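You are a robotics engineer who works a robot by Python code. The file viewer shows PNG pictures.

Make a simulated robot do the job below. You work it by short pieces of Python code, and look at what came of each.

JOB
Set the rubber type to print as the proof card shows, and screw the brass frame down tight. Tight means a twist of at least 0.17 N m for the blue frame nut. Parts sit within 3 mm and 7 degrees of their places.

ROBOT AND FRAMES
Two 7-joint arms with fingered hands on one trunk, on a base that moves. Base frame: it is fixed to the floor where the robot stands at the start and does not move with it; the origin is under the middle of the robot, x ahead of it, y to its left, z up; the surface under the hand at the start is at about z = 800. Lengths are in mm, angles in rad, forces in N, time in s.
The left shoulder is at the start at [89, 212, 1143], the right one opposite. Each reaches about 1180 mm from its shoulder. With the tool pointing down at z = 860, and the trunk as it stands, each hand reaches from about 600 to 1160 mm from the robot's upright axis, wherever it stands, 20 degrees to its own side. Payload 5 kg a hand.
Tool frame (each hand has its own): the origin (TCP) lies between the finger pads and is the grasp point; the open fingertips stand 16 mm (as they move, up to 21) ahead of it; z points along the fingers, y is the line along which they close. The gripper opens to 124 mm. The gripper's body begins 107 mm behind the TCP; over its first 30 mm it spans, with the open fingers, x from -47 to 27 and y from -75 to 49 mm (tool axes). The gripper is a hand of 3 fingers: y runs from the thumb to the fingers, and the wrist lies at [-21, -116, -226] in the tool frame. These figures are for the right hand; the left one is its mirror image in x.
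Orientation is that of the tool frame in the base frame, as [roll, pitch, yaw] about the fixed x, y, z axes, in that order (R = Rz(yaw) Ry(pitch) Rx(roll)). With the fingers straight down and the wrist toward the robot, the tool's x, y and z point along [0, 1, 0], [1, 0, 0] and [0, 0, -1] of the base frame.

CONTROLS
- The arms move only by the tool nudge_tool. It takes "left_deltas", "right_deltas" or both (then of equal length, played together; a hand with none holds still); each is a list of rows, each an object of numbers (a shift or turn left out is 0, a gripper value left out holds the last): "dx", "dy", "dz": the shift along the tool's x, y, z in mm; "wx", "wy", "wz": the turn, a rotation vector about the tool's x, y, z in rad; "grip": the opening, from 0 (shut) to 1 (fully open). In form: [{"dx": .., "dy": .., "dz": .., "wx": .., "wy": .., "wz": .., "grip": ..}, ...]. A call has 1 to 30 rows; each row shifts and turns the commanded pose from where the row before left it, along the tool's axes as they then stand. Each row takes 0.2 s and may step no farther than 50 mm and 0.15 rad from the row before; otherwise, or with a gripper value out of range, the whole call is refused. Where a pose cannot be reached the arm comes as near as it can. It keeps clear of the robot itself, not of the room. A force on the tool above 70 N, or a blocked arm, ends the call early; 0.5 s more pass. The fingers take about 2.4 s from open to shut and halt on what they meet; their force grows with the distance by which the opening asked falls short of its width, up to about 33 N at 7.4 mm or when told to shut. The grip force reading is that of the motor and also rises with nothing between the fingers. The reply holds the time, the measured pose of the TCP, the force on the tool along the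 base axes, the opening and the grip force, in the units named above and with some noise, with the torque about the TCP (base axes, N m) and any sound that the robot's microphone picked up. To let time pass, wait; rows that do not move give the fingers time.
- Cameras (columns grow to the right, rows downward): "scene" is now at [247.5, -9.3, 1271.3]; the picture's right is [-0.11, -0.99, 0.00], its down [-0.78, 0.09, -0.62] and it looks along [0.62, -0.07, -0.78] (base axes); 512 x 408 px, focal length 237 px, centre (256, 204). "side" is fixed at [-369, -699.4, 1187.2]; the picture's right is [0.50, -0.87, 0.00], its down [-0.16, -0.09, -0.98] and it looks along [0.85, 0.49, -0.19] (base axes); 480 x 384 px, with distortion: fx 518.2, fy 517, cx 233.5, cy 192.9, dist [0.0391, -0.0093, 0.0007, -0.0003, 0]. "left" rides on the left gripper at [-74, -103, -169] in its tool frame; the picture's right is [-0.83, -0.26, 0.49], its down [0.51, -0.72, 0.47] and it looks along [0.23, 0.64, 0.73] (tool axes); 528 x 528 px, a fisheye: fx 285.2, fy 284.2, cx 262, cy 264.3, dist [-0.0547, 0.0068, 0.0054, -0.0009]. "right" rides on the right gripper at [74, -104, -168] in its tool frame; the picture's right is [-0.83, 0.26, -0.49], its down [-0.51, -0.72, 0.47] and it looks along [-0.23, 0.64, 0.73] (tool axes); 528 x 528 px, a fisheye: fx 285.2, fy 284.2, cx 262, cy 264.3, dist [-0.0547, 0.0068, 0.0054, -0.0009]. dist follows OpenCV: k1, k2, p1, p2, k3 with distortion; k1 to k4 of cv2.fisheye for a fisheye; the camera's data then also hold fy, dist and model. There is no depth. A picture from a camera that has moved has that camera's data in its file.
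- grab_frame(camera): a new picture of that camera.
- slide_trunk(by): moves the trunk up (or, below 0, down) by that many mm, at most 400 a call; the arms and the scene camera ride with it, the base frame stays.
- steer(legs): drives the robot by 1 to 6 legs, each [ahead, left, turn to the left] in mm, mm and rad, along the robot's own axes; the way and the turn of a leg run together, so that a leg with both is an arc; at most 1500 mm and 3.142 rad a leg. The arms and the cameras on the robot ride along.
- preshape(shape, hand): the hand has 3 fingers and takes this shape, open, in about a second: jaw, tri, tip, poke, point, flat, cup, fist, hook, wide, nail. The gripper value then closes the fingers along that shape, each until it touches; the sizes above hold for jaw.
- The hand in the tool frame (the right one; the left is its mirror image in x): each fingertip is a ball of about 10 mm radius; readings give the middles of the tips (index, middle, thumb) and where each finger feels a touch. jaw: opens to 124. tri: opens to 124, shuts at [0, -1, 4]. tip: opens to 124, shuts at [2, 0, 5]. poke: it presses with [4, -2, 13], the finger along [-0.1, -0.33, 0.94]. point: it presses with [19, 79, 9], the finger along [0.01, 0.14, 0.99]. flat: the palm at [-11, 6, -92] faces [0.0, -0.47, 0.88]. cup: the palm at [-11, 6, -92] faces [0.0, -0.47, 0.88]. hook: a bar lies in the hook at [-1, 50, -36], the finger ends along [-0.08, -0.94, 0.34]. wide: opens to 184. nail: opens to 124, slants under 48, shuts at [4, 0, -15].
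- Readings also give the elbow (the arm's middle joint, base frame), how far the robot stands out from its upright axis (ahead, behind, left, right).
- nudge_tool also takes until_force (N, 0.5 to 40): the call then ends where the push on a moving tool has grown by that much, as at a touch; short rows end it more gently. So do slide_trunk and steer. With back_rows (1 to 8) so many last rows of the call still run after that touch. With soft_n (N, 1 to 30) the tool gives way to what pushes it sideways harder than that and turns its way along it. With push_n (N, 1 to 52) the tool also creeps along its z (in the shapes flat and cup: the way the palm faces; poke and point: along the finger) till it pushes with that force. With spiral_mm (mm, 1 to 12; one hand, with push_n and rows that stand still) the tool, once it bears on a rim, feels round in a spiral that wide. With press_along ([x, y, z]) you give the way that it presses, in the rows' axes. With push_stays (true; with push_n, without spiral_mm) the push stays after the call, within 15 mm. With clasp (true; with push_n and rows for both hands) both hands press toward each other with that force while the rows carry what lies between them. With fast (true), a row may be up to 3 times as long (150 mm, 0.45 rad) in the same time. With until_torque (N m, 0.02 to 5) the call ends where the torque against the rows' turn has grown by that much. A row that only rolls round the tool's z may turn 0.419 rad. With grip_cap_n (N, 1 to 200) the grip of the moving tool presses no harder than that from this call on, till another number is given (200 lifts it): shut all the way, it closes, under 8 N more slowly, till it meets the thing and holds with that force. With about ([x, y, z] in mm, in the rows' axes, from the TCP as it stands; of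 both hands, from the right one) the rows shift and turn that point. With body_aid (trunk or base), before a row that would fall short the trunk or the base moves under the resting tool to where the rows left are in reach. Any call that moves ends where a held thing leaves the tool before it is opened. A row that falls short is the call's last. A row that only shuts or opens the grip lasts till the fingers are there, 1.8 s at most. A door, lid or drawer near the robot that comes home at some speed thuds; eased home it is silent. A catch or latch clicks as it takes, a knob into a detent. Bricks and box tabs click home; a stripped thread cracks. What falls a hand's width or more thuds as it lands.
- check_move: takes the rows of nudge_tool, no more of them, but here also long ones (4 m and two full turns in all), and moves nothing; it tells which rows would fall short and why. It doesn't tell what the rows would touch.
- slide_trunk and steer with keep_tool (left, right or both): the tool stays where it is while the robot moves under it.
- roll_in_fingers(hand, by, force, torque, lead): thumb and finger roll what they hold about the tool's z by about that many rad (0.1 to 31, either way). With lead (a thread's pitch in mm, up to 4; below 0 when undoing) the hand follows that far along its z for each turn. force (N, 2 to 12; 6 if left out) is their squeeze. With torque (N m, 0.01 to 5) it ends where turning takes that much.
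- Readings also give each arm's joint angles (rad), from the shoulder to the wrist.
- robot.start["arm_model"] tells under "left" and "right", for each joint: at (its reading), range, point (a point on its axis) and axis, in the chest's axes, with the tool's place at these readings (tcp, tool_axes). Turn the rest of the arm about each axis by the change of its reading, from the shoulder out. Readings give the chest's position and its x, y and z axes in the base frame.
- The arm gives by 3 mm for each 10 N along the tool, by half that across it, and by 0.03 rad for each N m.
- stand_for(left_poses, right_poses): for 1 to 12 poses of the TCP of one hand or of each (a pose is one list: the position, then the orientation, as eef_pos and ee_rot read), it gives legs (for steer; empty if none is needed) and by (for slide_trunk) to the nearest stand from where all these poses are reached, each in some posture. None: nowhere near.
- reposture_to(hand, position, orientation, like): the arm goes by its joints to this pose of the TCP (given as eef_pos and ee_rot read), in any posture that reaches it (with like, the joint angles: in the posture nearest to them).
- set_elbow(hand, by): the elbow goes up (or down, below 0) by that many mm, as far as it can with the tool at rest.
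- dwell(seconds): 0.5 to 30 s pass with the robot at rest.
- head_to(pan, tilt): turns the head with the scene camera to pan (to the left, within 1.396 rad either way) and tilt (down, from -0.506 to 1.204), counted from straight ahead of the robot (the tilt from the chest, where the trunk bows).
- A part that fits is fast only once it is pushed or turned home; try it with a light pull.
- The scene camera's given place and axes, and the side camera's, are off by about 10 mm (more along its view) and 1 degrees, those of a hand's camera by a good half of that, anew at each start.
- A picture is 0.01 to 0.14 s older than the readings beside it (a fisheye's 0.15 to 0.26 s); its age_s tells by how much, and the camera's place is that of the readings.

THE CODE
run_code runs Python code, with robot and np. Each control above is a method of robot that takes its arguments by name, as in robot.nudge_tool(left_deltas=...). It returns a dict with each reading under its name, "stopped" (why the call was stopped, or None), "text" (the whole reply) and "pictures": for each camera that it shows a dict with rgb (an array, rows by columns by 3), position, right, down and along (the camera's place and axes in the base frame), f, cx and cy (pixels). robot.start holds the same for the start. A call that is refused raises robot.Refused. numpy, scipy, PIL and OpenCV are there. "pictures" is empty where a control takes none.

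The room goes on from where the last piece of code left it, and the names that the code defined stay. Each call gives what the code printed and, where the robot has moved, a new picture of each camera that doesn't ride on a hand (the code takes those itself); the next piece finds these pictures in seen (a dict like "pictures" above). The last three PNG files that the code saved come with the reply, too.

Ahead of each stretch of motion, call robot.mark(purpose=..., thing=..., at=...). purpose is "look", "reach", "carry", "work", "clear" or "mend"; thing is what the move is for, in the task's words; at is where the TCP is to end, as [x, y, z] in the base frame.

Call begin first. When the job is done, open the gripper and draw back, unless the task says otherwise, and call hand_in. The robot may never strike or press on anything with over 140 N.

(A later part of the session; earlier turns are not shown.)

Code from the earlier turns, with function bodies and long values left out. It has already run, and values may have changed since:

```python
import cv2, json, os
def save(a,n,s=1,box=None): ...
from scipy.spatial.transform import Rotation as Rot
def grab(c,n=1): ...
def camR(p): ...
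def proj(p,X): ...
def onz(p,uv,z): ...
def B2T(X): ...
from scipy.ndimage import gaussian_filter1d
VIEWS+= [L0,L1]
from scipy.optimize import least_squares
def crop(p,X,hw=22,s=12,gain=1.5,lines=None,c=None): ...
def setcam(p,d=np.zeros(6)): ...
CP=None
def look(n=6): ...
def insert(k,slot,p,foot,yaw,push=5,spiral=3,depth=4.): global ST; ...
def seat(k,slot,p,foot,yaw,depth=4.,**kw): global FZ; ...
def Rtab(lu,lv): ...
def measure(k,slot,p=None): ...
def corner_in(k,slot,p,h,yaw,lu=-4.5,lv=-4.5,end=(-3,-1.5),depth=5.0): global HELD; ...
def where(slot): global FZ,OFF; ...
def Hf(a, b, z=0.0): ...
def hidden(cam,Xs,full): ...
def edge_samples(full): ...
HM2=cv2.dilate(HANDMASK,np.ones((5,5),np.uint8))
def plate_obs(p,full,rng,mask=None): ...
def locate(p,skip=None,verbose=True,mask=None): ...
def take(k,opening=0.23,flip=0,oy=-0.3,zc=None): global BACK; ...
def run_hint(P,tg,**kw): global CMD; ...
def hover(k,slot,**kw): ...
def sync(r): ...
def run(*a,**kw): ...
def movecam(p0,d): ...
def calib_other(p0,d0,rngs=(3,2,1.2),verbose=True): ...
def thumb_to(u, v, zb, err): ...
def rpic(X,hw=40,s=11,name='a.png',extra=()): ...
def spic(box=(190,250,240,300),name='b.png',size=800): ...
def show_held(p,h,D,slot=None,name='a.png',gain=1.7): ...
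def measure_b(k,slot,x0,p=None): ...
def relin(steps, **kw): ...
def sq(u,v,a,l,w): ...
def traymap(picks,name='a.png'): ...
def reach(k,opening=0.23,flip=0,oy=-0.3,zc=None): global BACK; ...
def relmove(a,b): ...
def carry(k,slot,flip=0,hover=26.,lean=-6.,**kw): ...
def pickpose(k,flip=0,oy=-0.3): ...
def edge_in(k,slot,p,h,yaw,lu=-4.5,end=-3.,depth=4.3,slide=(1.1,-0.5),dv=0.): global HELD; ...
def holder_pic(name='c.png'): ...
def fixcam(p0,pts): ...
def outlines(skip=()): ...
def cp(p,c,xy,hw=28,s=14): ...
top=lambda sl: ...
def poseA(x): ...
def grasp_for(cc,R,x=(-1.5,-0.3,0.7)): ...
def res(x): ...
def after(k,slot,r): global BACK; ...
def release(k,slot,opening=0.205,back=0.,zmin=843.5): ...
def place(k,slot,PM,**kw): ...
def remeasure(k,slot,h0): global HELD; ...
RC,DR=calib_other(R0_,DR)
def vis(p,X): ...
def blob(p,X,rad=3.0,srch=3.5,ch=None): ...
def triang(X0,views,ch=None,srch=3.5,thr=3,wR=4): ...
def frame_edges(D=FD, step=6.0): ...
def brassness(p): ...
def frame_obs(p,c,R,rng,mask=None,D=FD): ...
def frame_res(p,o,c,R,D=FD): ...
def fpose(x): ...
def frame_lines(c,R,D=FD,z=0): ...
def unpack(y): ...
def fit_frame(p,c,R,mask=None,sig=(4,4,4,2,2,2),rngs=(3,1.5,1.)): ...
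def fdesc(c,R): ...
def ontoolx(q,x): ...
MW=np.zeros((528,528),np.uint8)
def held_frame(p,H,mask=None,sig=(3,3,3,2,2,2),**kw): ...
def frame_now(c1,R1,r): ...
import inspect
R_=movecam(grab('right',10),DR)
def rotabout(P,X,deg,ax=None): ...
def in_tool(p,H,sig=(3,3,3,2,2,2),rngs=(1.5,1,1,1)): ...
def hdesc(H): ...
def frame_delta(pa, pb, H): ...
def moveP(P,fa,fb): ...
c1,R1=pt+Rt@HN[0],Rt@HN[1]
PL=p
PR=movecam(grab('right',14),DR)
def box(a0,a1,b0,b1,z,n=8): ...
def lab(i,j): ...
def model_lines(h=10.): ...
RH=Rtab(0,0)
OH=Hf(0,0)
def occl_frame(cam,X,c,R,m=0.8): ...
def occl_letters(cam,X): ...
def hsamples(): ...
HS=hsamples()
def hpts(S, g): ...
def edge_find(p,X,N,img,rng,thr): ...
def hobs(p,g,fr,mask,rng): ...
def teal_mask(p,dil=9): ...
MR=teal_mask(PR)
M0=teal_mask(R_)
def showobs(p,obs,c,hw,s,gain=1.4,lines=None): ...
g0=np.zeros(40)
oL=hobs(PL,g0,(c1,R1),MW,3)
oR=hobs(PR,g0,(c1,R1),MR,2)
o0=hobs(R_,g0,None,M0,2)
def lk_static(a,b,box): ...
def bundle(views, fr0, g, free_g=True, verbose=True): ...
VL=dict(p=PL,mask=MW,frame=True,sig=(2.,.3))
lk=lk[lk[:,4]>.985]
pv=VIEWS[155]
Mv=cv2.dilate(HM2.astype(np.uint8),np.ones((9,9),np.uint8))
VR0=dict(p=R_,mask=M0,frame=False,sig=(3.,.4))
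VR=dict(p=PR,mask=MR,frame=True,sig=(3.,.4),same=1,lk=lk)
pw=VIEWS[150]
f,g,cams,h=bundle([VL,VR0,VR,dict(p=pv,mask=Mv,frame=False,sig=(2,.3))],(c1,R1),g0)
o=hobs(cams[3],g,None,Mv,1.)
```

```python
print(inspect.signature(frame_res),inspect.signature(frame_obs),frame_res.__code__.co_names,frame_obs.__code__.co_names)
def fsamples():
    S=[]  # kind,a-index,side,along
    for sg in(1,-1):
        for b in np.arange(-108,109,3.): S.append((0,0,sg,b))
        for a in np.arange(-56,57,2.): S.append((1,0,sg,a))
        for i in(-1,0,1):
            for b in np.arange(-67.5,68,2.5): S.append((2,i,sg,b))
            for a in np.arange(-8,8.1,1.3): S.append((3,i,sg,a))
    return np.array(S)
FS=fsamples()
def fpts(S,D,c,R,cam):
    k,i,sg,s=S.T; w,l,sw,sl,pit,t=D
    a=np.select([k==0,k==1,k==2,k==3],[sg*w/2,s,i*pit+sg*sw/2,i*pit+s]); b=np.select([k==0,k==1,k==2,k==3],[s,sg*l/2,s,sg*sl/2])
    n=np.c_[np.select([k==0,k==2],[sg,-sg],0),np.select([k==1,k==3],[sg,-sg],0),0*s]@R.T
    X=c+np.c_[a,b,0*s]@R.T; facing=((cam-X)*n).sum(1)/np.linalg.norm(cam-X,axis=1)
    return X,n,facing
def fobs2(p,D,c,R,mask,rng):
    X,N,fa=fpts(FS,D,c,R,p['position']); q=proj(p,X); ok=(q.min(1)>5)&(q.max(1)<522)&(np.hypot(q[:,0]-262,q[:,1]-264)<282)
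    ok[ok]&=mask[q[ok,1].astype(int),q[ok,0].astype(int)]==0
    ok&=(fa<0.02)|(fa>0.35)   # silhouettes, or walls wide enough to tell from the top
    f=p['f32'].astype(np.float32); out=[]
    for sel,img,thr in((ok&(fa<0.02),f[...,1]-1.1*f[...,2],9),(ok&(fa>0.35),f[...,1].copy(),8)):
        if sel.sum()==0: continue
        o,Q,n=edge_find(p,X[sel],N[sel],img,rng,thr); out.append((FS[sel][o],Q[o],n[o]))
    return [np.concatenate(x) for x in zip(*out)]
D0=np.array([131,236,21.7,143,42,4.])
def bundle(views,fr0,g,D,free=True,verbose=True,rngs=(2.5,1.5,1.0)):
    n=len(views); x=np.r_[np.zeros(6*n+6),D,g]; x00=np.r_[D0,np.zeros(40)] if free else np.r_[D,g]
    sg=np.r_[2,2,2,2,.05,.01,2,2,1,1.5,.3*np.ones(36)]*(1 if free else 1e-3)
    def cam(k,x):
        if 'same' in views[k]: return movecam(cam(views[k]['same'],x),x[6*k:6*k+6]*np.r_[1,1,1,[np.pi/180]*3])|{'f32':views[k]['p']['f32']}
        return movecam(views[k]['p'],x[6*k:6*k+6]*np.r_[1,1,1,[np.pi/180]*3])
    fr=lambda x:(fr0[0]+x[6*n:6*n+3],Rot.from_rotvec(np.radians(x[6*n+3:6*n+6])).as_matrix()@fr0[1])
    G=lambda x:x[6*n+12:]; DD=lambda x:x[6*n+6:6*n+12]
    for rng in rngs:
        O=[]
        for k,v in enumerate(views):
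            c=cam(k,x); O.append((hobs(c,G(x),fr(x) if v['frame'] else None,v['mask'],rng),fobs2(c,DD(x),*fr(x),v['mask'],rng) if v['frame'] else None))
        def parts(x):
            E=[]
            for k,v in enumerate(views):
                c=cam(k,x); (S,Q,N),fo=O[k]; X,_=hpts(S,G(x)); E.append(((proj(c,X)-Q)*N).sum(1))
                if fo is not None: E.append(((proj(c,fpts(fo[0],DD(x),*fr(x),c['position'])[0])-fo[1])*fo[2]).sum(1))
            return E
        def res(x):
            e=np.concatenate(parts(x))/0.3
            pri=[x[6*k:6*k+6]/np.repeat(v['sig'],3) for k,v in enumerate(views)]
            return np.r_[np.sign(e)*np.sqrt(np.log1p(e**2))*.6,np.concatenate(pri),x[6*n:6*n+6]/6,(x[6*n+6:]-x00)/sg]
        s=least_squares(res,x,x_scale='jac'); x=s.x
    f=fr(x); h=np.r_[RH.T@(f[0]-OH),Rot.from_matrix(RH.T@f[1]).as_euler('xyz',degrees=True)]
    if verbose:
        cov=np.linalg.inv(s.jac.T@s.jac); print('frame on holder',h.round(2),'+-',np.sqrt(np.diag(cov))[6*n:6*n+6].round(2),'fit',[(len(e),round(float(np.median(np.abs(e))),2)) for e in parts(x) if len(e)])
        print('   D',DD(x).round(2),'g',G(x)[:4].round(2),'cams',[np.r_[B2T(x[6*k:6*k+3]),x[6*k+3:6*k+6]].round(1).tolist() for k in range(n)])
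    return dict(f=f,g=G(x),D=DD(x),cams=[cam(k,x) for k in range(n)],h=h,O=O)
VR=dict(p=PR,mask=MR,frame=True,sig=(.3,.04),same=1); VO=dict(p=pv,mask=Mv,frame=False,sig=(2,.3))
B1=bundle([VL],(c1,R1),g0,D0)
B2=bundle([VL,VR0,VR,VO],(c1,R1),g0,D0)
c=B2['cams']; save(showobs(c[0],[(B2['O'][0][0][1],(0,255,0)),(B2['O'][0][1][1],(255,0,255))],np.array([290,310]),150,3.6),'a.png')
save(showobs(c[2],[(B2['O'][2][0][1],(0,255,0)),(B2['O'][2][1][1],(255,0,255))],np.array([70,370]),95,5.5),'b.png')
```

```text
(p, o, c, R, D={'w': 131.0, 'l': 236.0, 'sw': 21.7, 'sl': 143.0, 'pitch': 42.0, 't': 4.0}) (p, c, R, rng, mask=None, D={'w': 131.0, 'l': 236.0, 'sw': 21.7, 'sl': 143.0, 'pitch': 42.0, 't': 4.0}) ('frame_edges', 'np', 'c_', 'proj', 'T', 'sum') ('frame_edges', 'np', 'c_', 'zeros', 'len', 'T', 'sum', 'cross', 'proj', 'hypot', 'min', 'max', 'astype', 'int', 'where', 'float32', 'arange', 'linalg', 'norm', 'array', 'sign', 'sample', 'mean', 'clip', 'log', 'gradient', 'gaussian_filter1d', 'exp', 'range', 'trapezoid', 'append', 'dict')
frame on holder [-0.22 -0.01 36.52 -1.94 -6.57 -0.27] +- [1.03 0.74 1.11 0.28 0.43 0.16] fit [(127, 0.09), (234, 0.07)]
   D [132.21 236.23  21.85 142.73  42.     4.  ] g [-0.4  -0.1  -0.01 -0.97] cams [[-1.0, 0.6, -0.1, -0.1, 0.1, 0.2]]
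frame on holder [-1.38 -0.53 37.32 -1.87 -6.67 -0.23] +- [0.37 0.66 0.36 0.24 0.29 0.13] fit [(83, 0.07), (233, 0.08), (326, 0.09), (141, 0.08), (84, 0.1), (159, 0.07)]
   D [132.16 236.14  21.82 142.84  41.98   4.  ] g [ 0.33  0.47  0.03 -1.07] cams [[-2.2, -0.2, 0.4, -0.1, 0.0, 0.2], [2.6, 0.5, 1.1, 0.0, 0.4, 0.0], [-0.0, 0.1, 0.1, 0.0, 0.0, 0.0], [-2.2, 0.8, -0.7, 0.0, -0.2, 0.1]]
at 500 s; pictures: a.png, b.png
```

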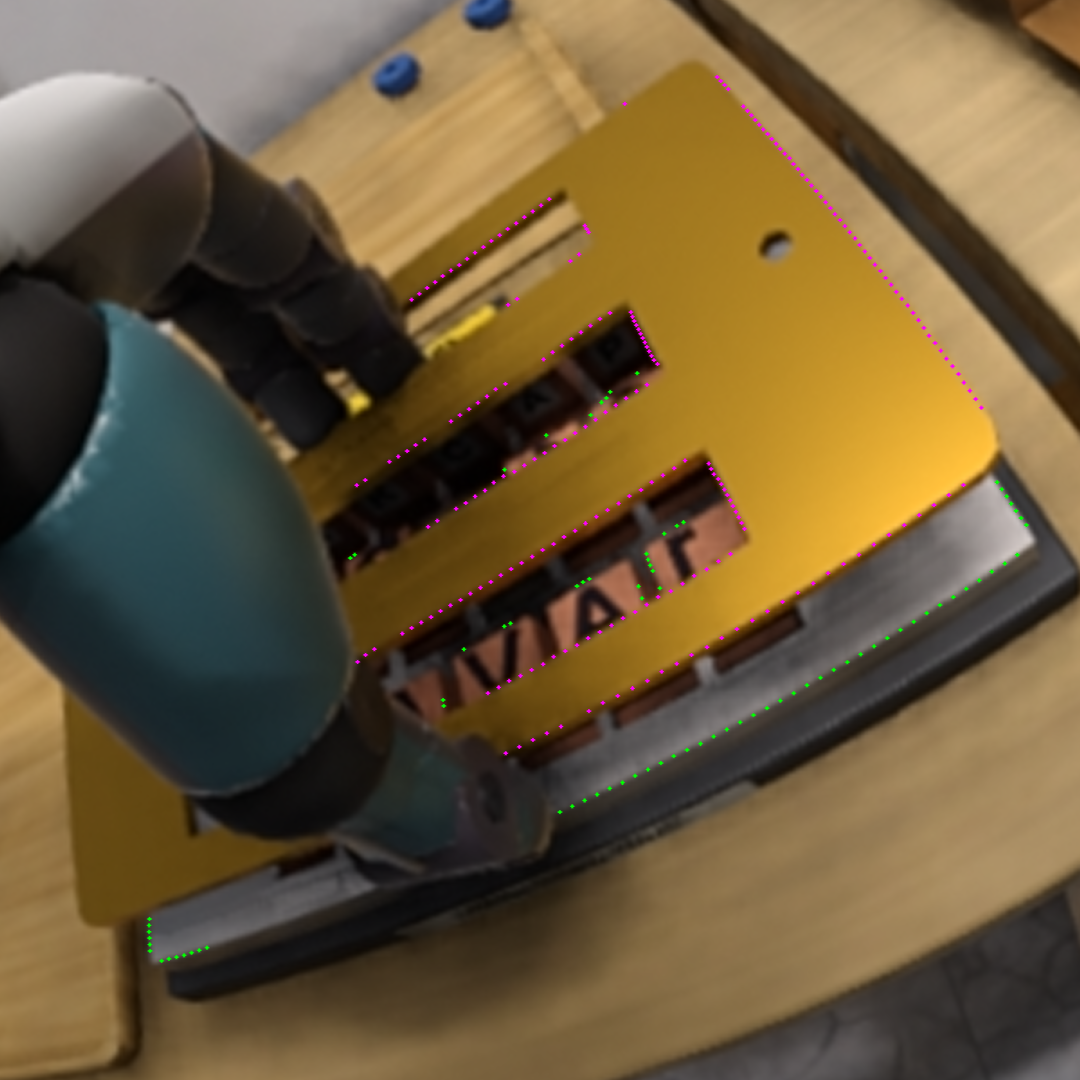

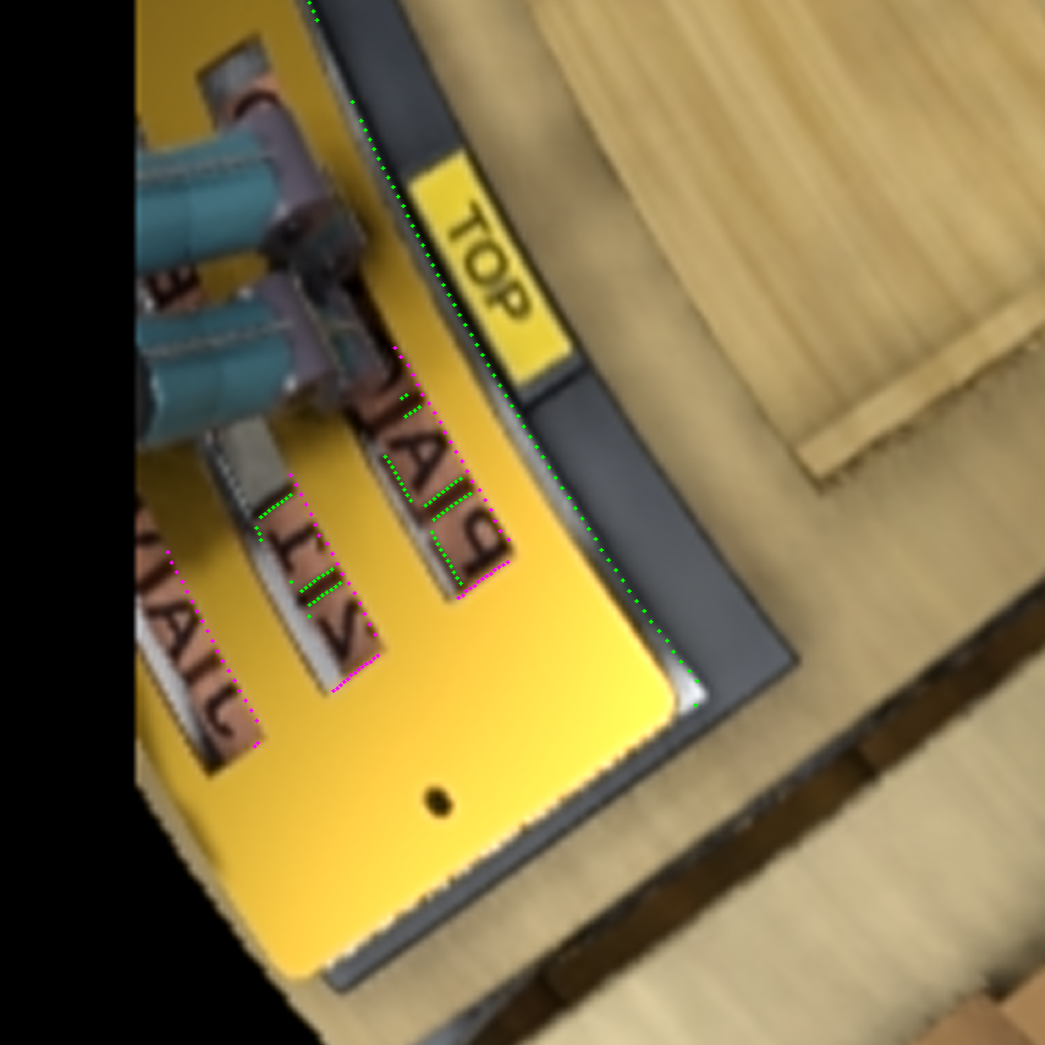

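```python
def occl_letters(cam,X):
    o=RH.T@(cam-OH); Y=(X-OH)@RH; d=o-Y; hid=np.zeros(len(X),bool)
    for i in range(3):
        for j in range(6):
            a,b=lab(i,j); lo=np.array([a-10.8,b-10.8,0]); hi=np.array([a+10.8,b+10.8,13.5 if (i,j) in[(1,2),(2,4)] else 19.5])
            t0=(lo-Y)/d; t1=(hi-Y)/d; tn=np.minimum(t0,t1).max(1); tf=np.maximum(t0,t1).min(1); hid|=(tf>np.maximum(tn,1e-3))
    return hid&(Y[:,2]<10)
def fobs2(p,D,c,R,mask,rng):
    X,N,fa=fpts(FS,D,c,R,p['position']); q=proj(p,X); ok=(q.min(1)>5)&(q.max(1)<522)&(np.hypot(q[:,0]-262,q[:,1]-264)<282)
    ok[ok]&=mask[q[ok,1].astype(int),q[ok,0].astype(int)]==0
    f=p['f32'].astype(np.float32); out=[]
    for sel,img,thr in((ok&(fa<0.02),0.55*f[...,1]+0.35*f[...,0]-1.15*f[...,2],5),(ok&(fa>0.35),f[...,1].copy(),7)):
        if sel.sum()==0: continue
        o,Q,n=edge_find(p,X[sel],N[sel],img,rng,thr); out.append((FS[sel][o],Q[o],n[o]))
    return [np.concatenate(x) for x in zip(*out)]
D0=np.array([132,236,22,143,42,4.])
B1=bundle([VL],B2['f'] if 0 else (c1,R1),g0,D0,rngs=(2.5,1.5,1.2,1.))
B2=bundle([VL,VR0,VR,VO],(c1,R1),g0,D0,rngs=(2.5,1.5,1.2,1.))
g=B2['g']; print('letters du',g[4:22].reshape(3,6).round(2),'dv',g[22:].reshape(3,6).round(2),sep='\n')
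c=B2['cams']; save(showobs(c[0],[(B2['O'][0][0][1],(0,255,0)),(B2['O'][0][1][1],(255,0,255))],np.array([290,310]),150,3.6),'a.png')
save(showobs(c[2],[(B2['O'][2][0][1],(0,255,0)),(B2['O'][2][1][1],(255,0,255))],np.array([70,370]),95,5.5),'b.png')
```

```text
frame on holder [-0.83 -0.76 36.6  -2.26 -6.33 -0.43] +- [0.86 0.32 0.96 0.22 0.32 0.14] fit [(148, 0.1), (304, 0.09)]
   D [132.22 234.78  21.97 142.22  42.01   4.  ] g [ 0.04  0.   -0.1  -1.45] cams [[-1.4, 0.4, 0.0, -0.1, 0.1, 0.2]]
frame on holder [-0.89 -1.01 36.49 -2.1  -6.34 -0.34] +- [0.25 0.25 0.29 0.17 0.23 0.11] fit [(146, 0.09), (303, 0.08), (326, 0.09), (145, 0.09), (85, 0.18), (197, 0.09)]
   D [132.23 234.77  21.99 142.01  42.     4.  ] g [ 0.22  0.22  0.03 -1.87] cams [[-1.3, -0.3, 0.1, 0.0, 0.2, 0.2], [2.0, -0.7, -0.7, 0.2, 0.2, 0.0], [-0.1, 0.0, 0.1, 0.0, 0.0, 0.0], [-2.0, 1.2, -1.0, 0.0, -0.2, 0.1]]
letters du
[[-0.19 -0.12  0.   -0.   -0.   -0.27]
 [ 0.09 -0.02  0.    0.23  0.22 -0.13]
 [ 0.12 -0.    0.04 -0.17  0.   -0.11]]
dv
[[ 0.    0.1   0.07 -0.   -0.    0.03]
 [-0.   -0.27  0.    0.02  0.03  0.06]
 [-0.01 -0.1  -0.17  0.11  0.    0.08]]
at 500 s; pictures: a.png, b.png
```

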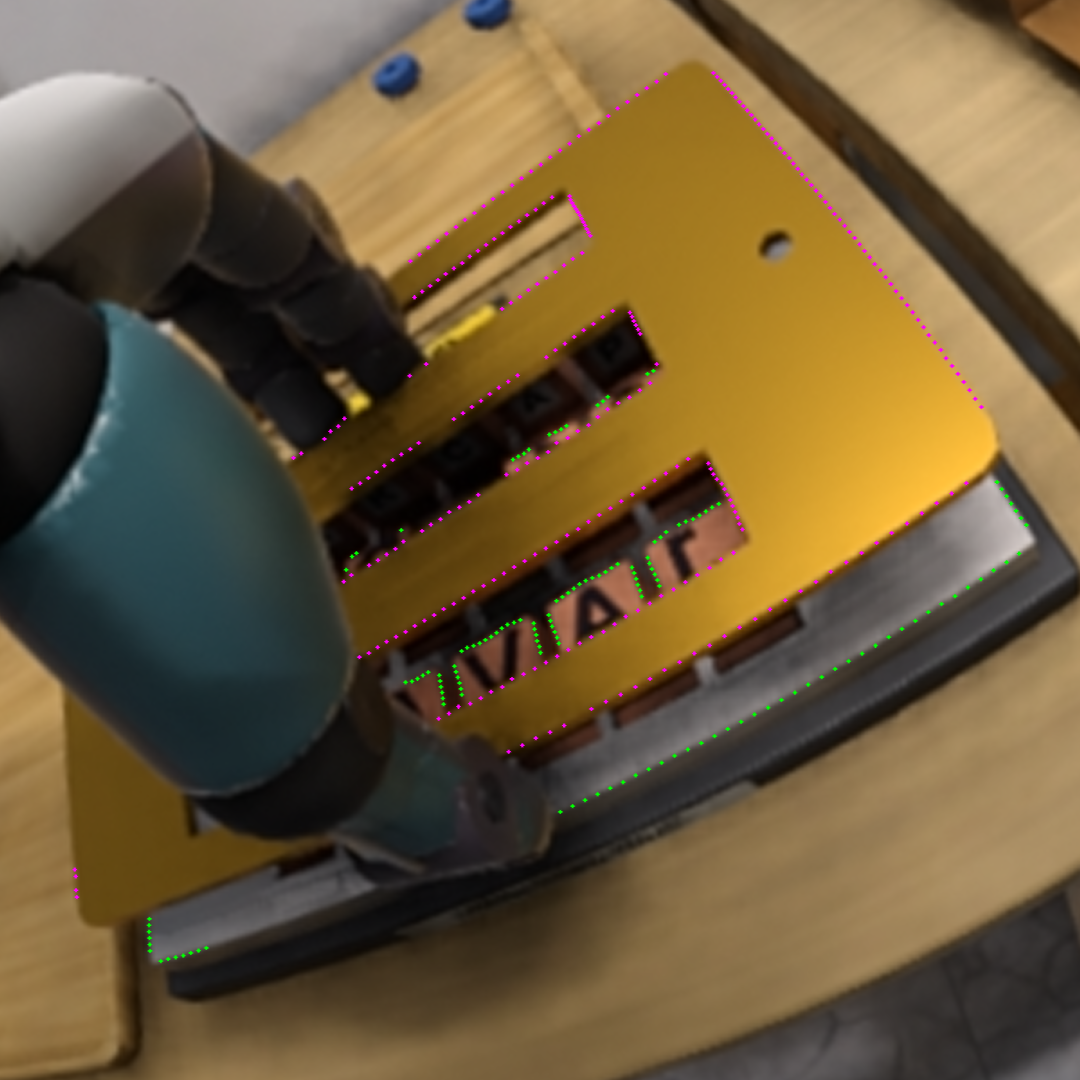

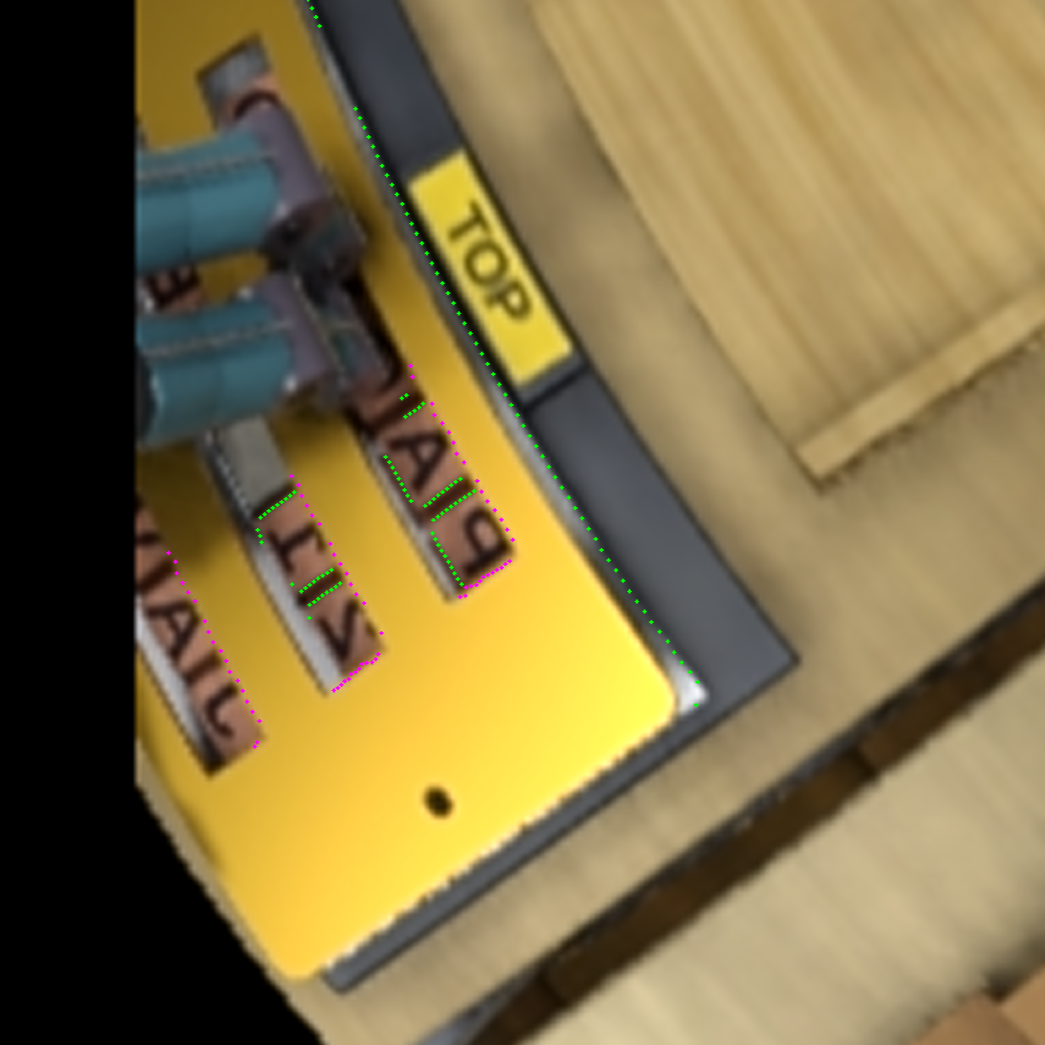

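```python
GH,DH=B2['g'],B2['D']
def hpose(h): return OH+RH@np.array(h[:3],float),RH@Rot.from_euler('xyz',h[3:6],degrees=True).as_matrix()
def hmove(h0,h1,fr):
    h0=np.array(h0,float); h1=np.array(h1,float); return [CP]+[moveP(CP,hpose(h0),hpose(h0+(h1-h0)*np.array(f))) for f in fr]
h0=B2['h']; h1=[-0.7,0,29.5,0.6,-6.6,0]
path=hmove(h0,h1,[[.5,.5,.25,.5,.5,.5],[1,1,.7,1,1,1],[1,1,1,1,1,1]])
robot.mark(purpose='carry',thing='brass frame',at=path[-1][0].tolist())
r=run(path,None)
print(r['left_fingertips'],r.get('left_touch'),r['left_torque'])
def frame_state(hg,right=True):
    p=look(10); setcam(p); pr=movecam(grab('right',12),DR)
    p.update(movecam(p,np.r_[RH@[-1.3,0,0],0,0,0]))
    V=[dict(p=p,mask=MW,frame=True,sig=(2.,.3))]
    if right: V+=[dict(p=movecam(pr,DRR),mask=MR|teal_mask(pr),frame=True,sig=(.8,.12))]
    B=bundle(V,hpose(hg),GH,DH,free=False,rngs=(3,2,1.2,1.)); c=B['cams']
    save(np.hstack([crop(c[0],None,50,8,1.7,None,c=(305,322)),crop(pr,None,60,20/3,1.3,None,c=(60,385))]),'a.png')
    save(showobs(c[0],[(B['O'][0][0][1],(0,255,0)),(B['O'][0][1][1],(255,0,255))],np.array([290,310]),150,3.6),'b.png')
    return B
cr=B2['cams'][2]; DRR=np.r_[cr['position']-PR['position'],Rot.from_matrix(camR(cr).T@camR(PR)).as_rotvec()]
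print(DRR, np.abs(movecam(PR,DRR)['along']-cr['along']).max())
B=frame_state(h1)
```

```text
t 501.1 meas [509.5  62.  849.3] psi -0.4 tilt [10.3  5.7] | cmd [508.5  63.  849.5  -0.8] | F [-1.3 -0.3 -7.4] gap 92.1 gf 19.9 elbow [ 288.  493. 1141.] stop  {'left_touch': [[-7.2, 48.8, 5.3], [16.0, 49.2, 4.9], [0.2, -47.5, 1.2]]}
[[-8.1, 55.3, 5.5], [15.9, 56.0, 4.5], [-0.1, -56.4, 3.8]] [[-7.2, 48.8, 5.3], [16.0, 49.2, 4.9], [0.2, -47.5, 1.2]] [0.01, 0.14, 0.03]
[ 0.76593493 -0.03380818  0.0381098   0.00214029  0.00237674 -0.00146798] 6.0871023016190184e-05
frame on holder [-0.21 -0.14 29.39  0.35 -6.61 -0.14] +- [0.17 0.11 0.2  0.13 0.17 0.09] fit [(180, 0.13), (315, 0.13), (121, 0.06), (88, 0.24)]
   D [132.23 234.77  21.99 142.01  42.     4.  ] g [ 0.22  0.22  0.03 -1.87] cams [[0.6, -1.2, -1.1, 0.1, -0.1, 0.3], [0.2, -0.5, 0.2, -0.1, 0.0, 0.0]]
at 501 s; pictures: scene, side, a.png, b.png
```

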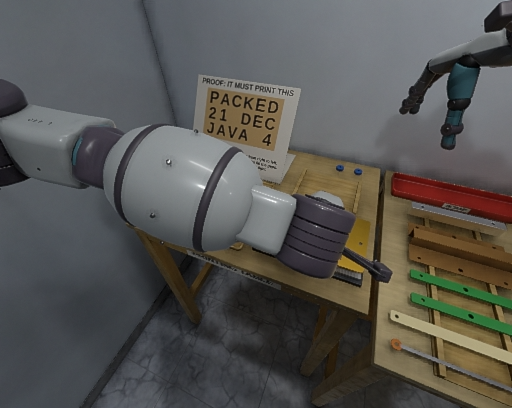

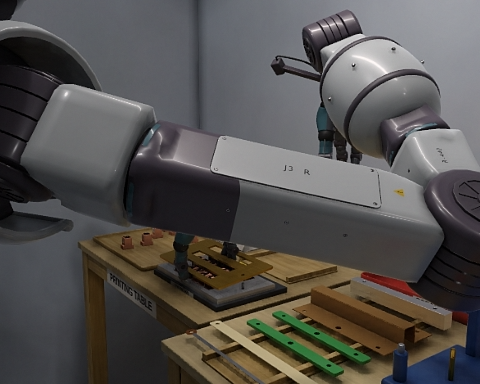

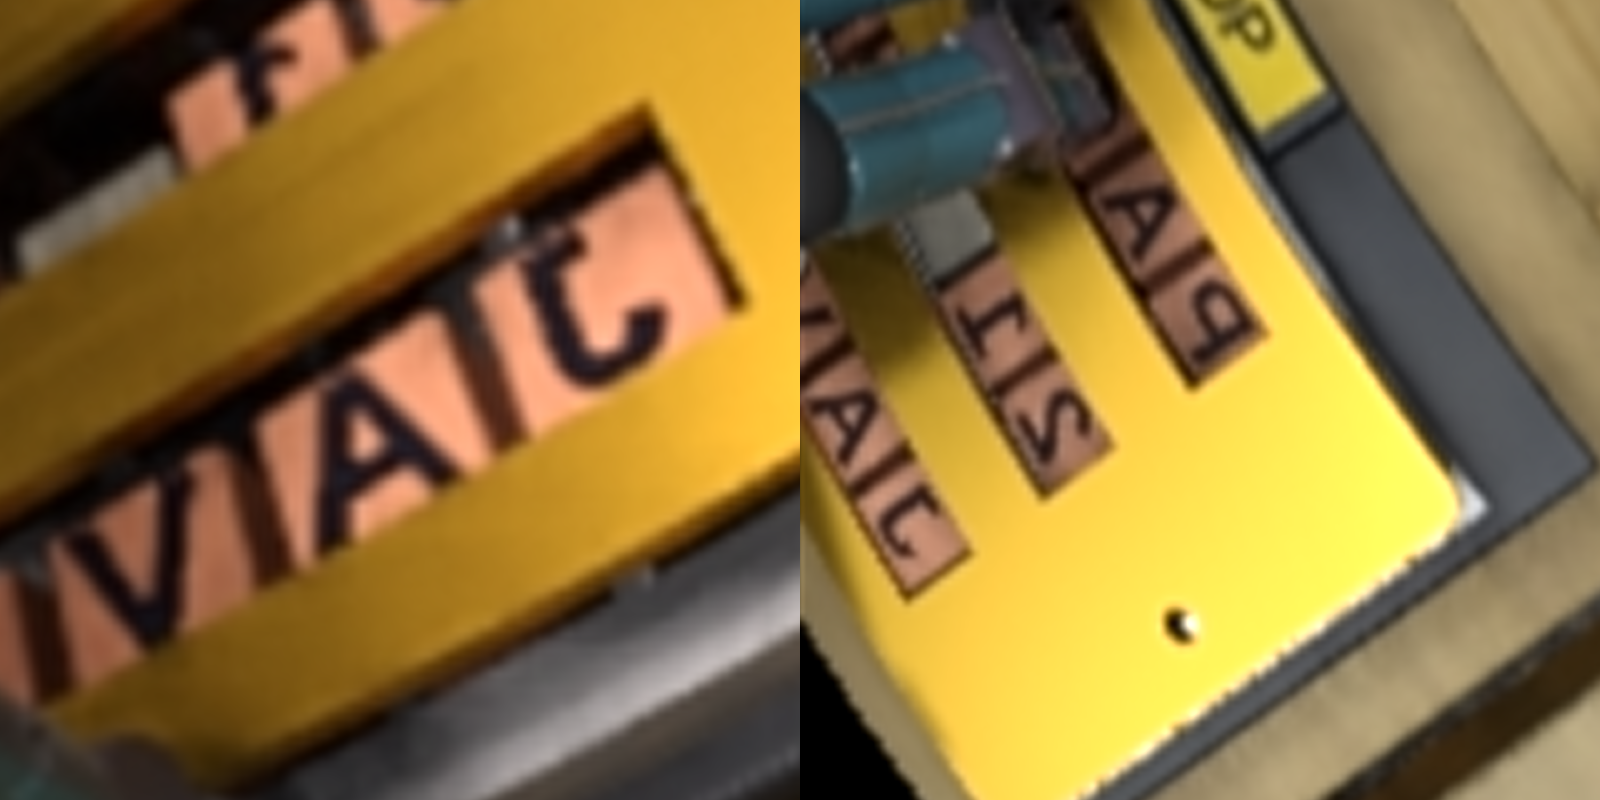

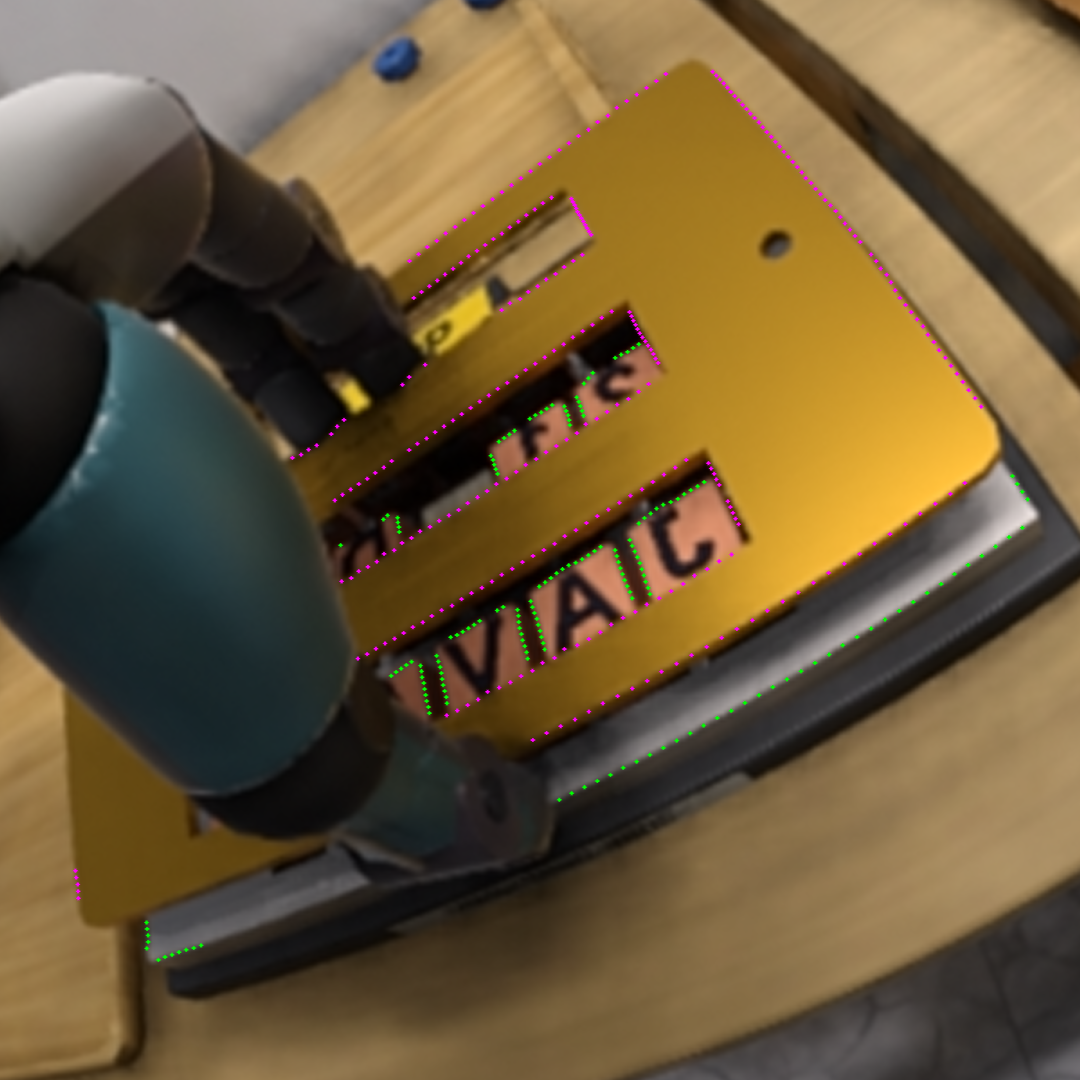

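```python
h0=B['h']; h1=[-0.75,0,25.0,0.4,-7.8,0]
path=hmove(h0,h1,[[.7,.7,.35,.5,.4,.7],[1,1,.75,1,.8,1],[1,1,1,1,1,1]])
robot.mark(purpose='carry',thing='brass frame',at=path[-1][0].tolist())
r=run(path,None,until_force=4)
print(r['left_fingertips'],r.get('left_touch'),r['left_torque'])
B=frame_state(h1)
```

```text
t 502.4 meas [508.1  59.9 847. ] psi -0.4 tilt [11.5  5.6] | cmd [508.   63.  847.   -0.6] | F [ 0.9 -0.1 -4.9] gap 91.8 gf 19.5 elbow [ 288.  492. 1135.] stop stopped in row 3 (left hand): the force on the tool changed by as much as w {'left_touch': [[-9.2, 50.3, 7.0], [16.6, 47.5, 5.5], [-1.8, -48.0, 2.1]]}
[[-8.1, 55.3, 5.5], [15.9, 56.0, 4.5], [-0.6, -55.5, 3.9]] [[-9.2, 50.3, 7.0], [16.6, 47.5, 5.5], [-1.8, -48.0, 2.1]] [-0.03, 0.0, 0.04]
frame on holder [-1.62 -1.22 26.59  0.19 -7.92  0.91] +- [0.15 0.12 0.18 0.14 0.15 0.1 ] fit [(187, 0.13), (293, 0.11), (133, 0.09), (86, 0.23)]
   D [132.23 234.77  21.99 142.01  42.     4.  ] g [ 0.22  0.22  0.03 -1.87] cams [[0.3, -0.1, -0.8, -0.0, 0.1, 0.3], [0.1, -0.4, 0.3, -0.0, -0.0, -0.0]]
at 502 s; pictures: scene, side, a.png, b.png
```

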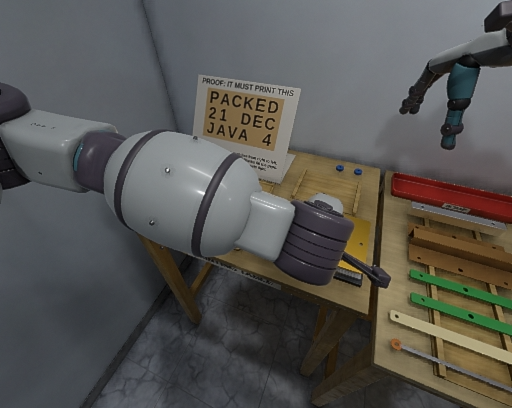

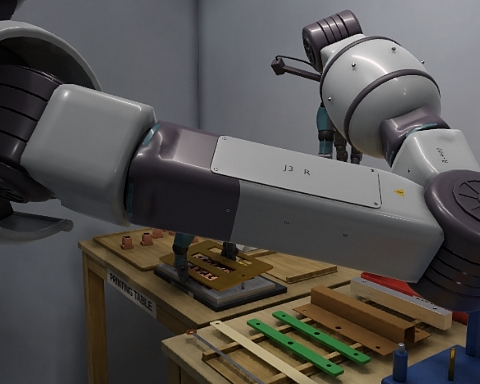

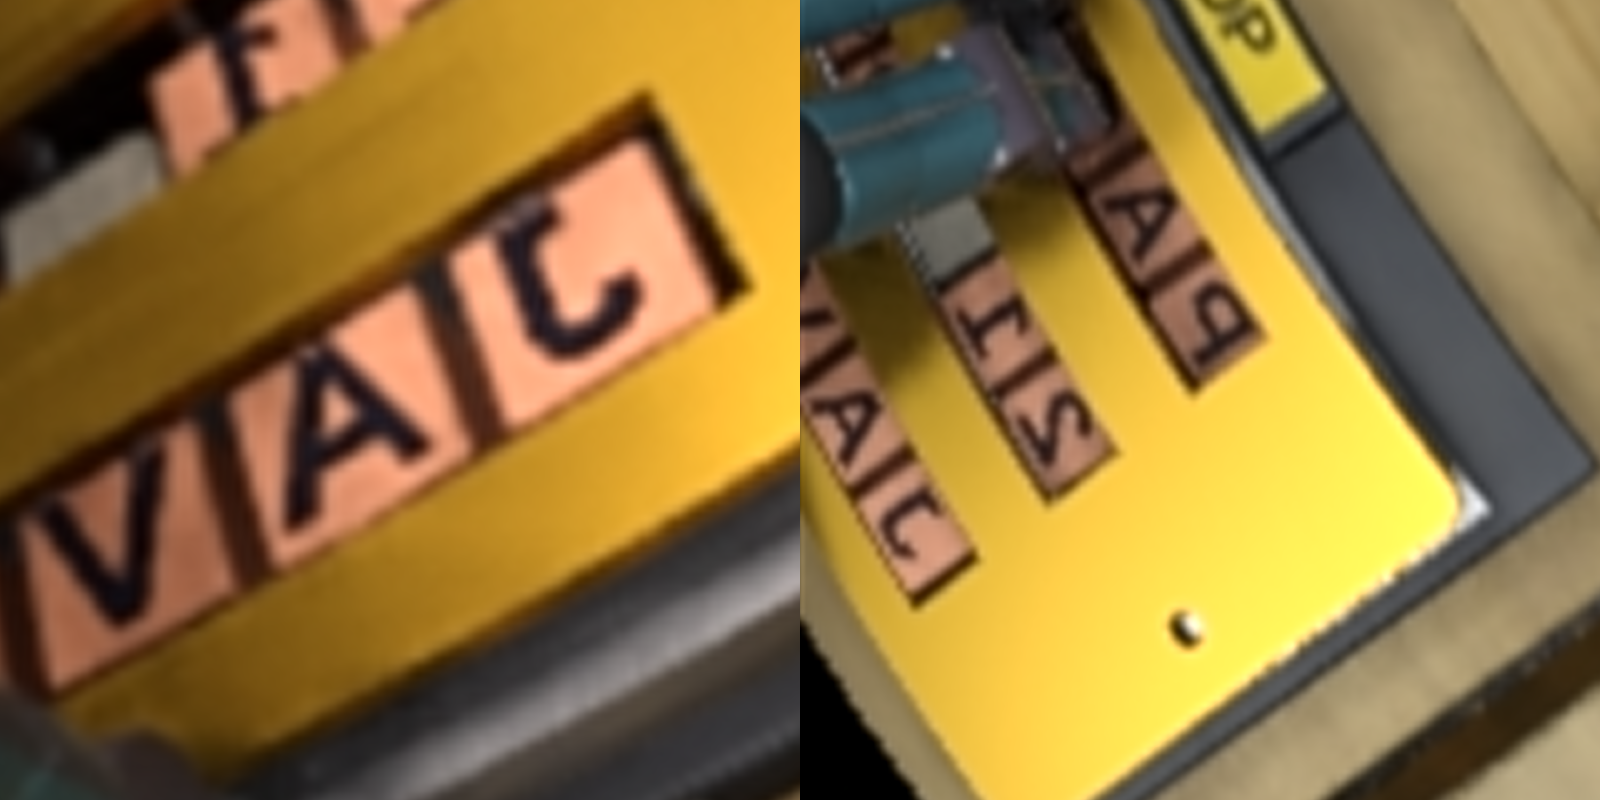

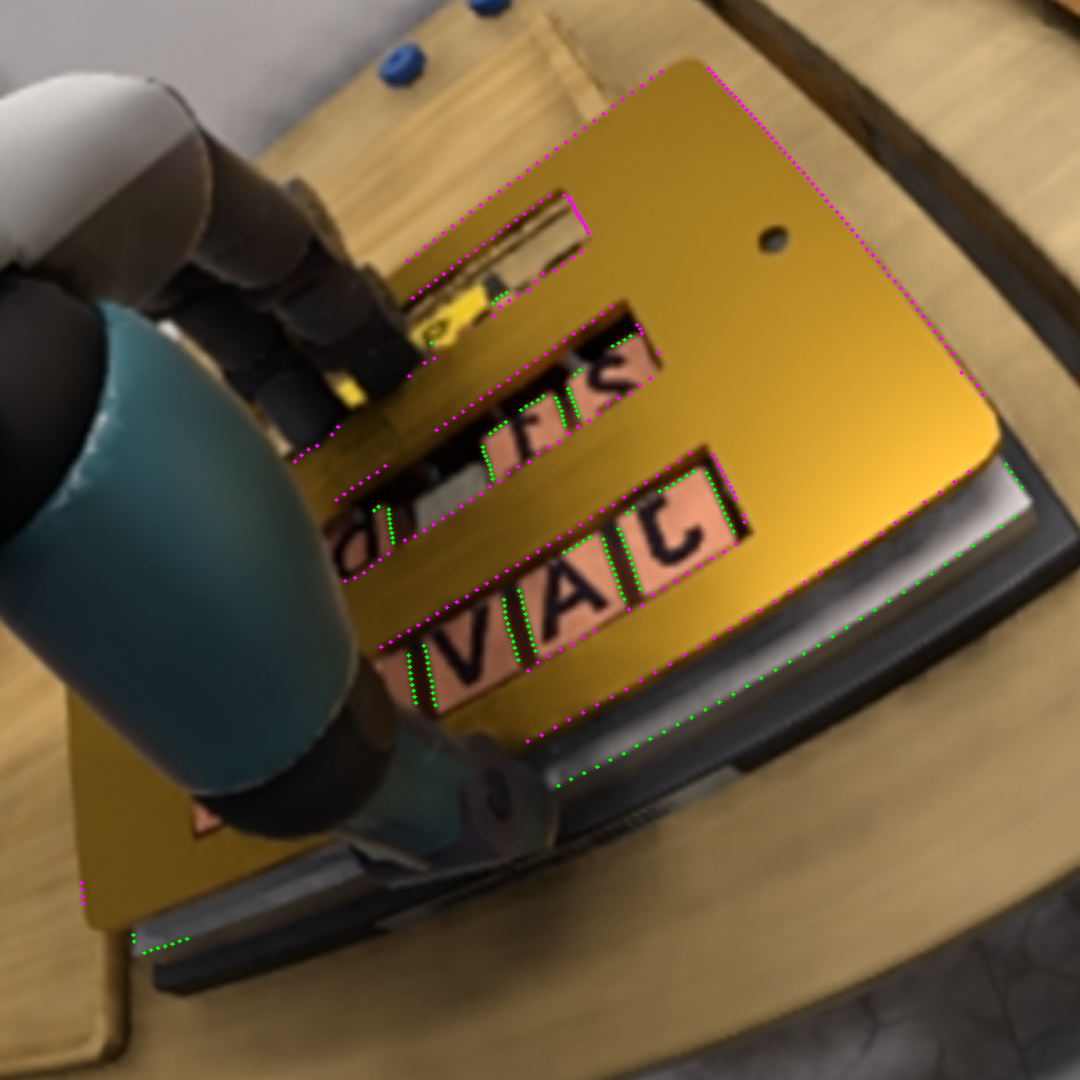

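```python
h0=B['h']; h1=[-0.5,-0.15,26.9,0.3,-7.9,0.05]
path=hmove(h0,h1,[[.6]*6,[1]*6])
robot.mark(purpose='carry',thing='brass frame',at=path[-1][0].tolist())
r=run(path,None)
print(r['left_fingertips'],r.get('left_touch'),r['left_torque'])
B=frame_state(h1)
```

```text
t 502.9 meas [508.3  63.2 847. ] psi -1.1 tilt [11.3  6. ] | cmd [509.1  64.4 847.3  -1.5] | F [-0.6 -0.1 -5.6] gap 91.8 gf 20.5 elbow [ 286.  492. 1136.] stop  {'left_touch': [[-8.7, 50.1, 6.1], [16.2, 47.5, 5.2], [-0.3, -48.0, 1.8]]}
[[-8.1, 55.3, 5.5], [15.9, 56.0, 4.5], [-0.6, -55.5, 3.9]] [[-8.7, 50.1, 6.1], [16.2, 47.5, 5.2], [-0.3, -48.0, 1.8]] [-0.04, 0.07, -0.02]
frame on holder [-1.57 -1.25 26.57 -0.02 -7.95  0.93] +- [0.15 0.12 0.18 0.13 0.15 0.1 ] fit [(174, 0.11), (299, 0.12), (131, 0.1), (79, 0.18)]
   D [132.23 234.77  21.99 142.01  42.     4.  ] g [ 0.22  0.22  0.03 -1.87] cams [[0.5, -3.3, -0.7, -0.3, 0.2, 0.9], [0.0, -0.3, 0.2, -0.0, 0.0, -0.0]]
at 503 s; pictures: scene, side, a.png, b.png
```

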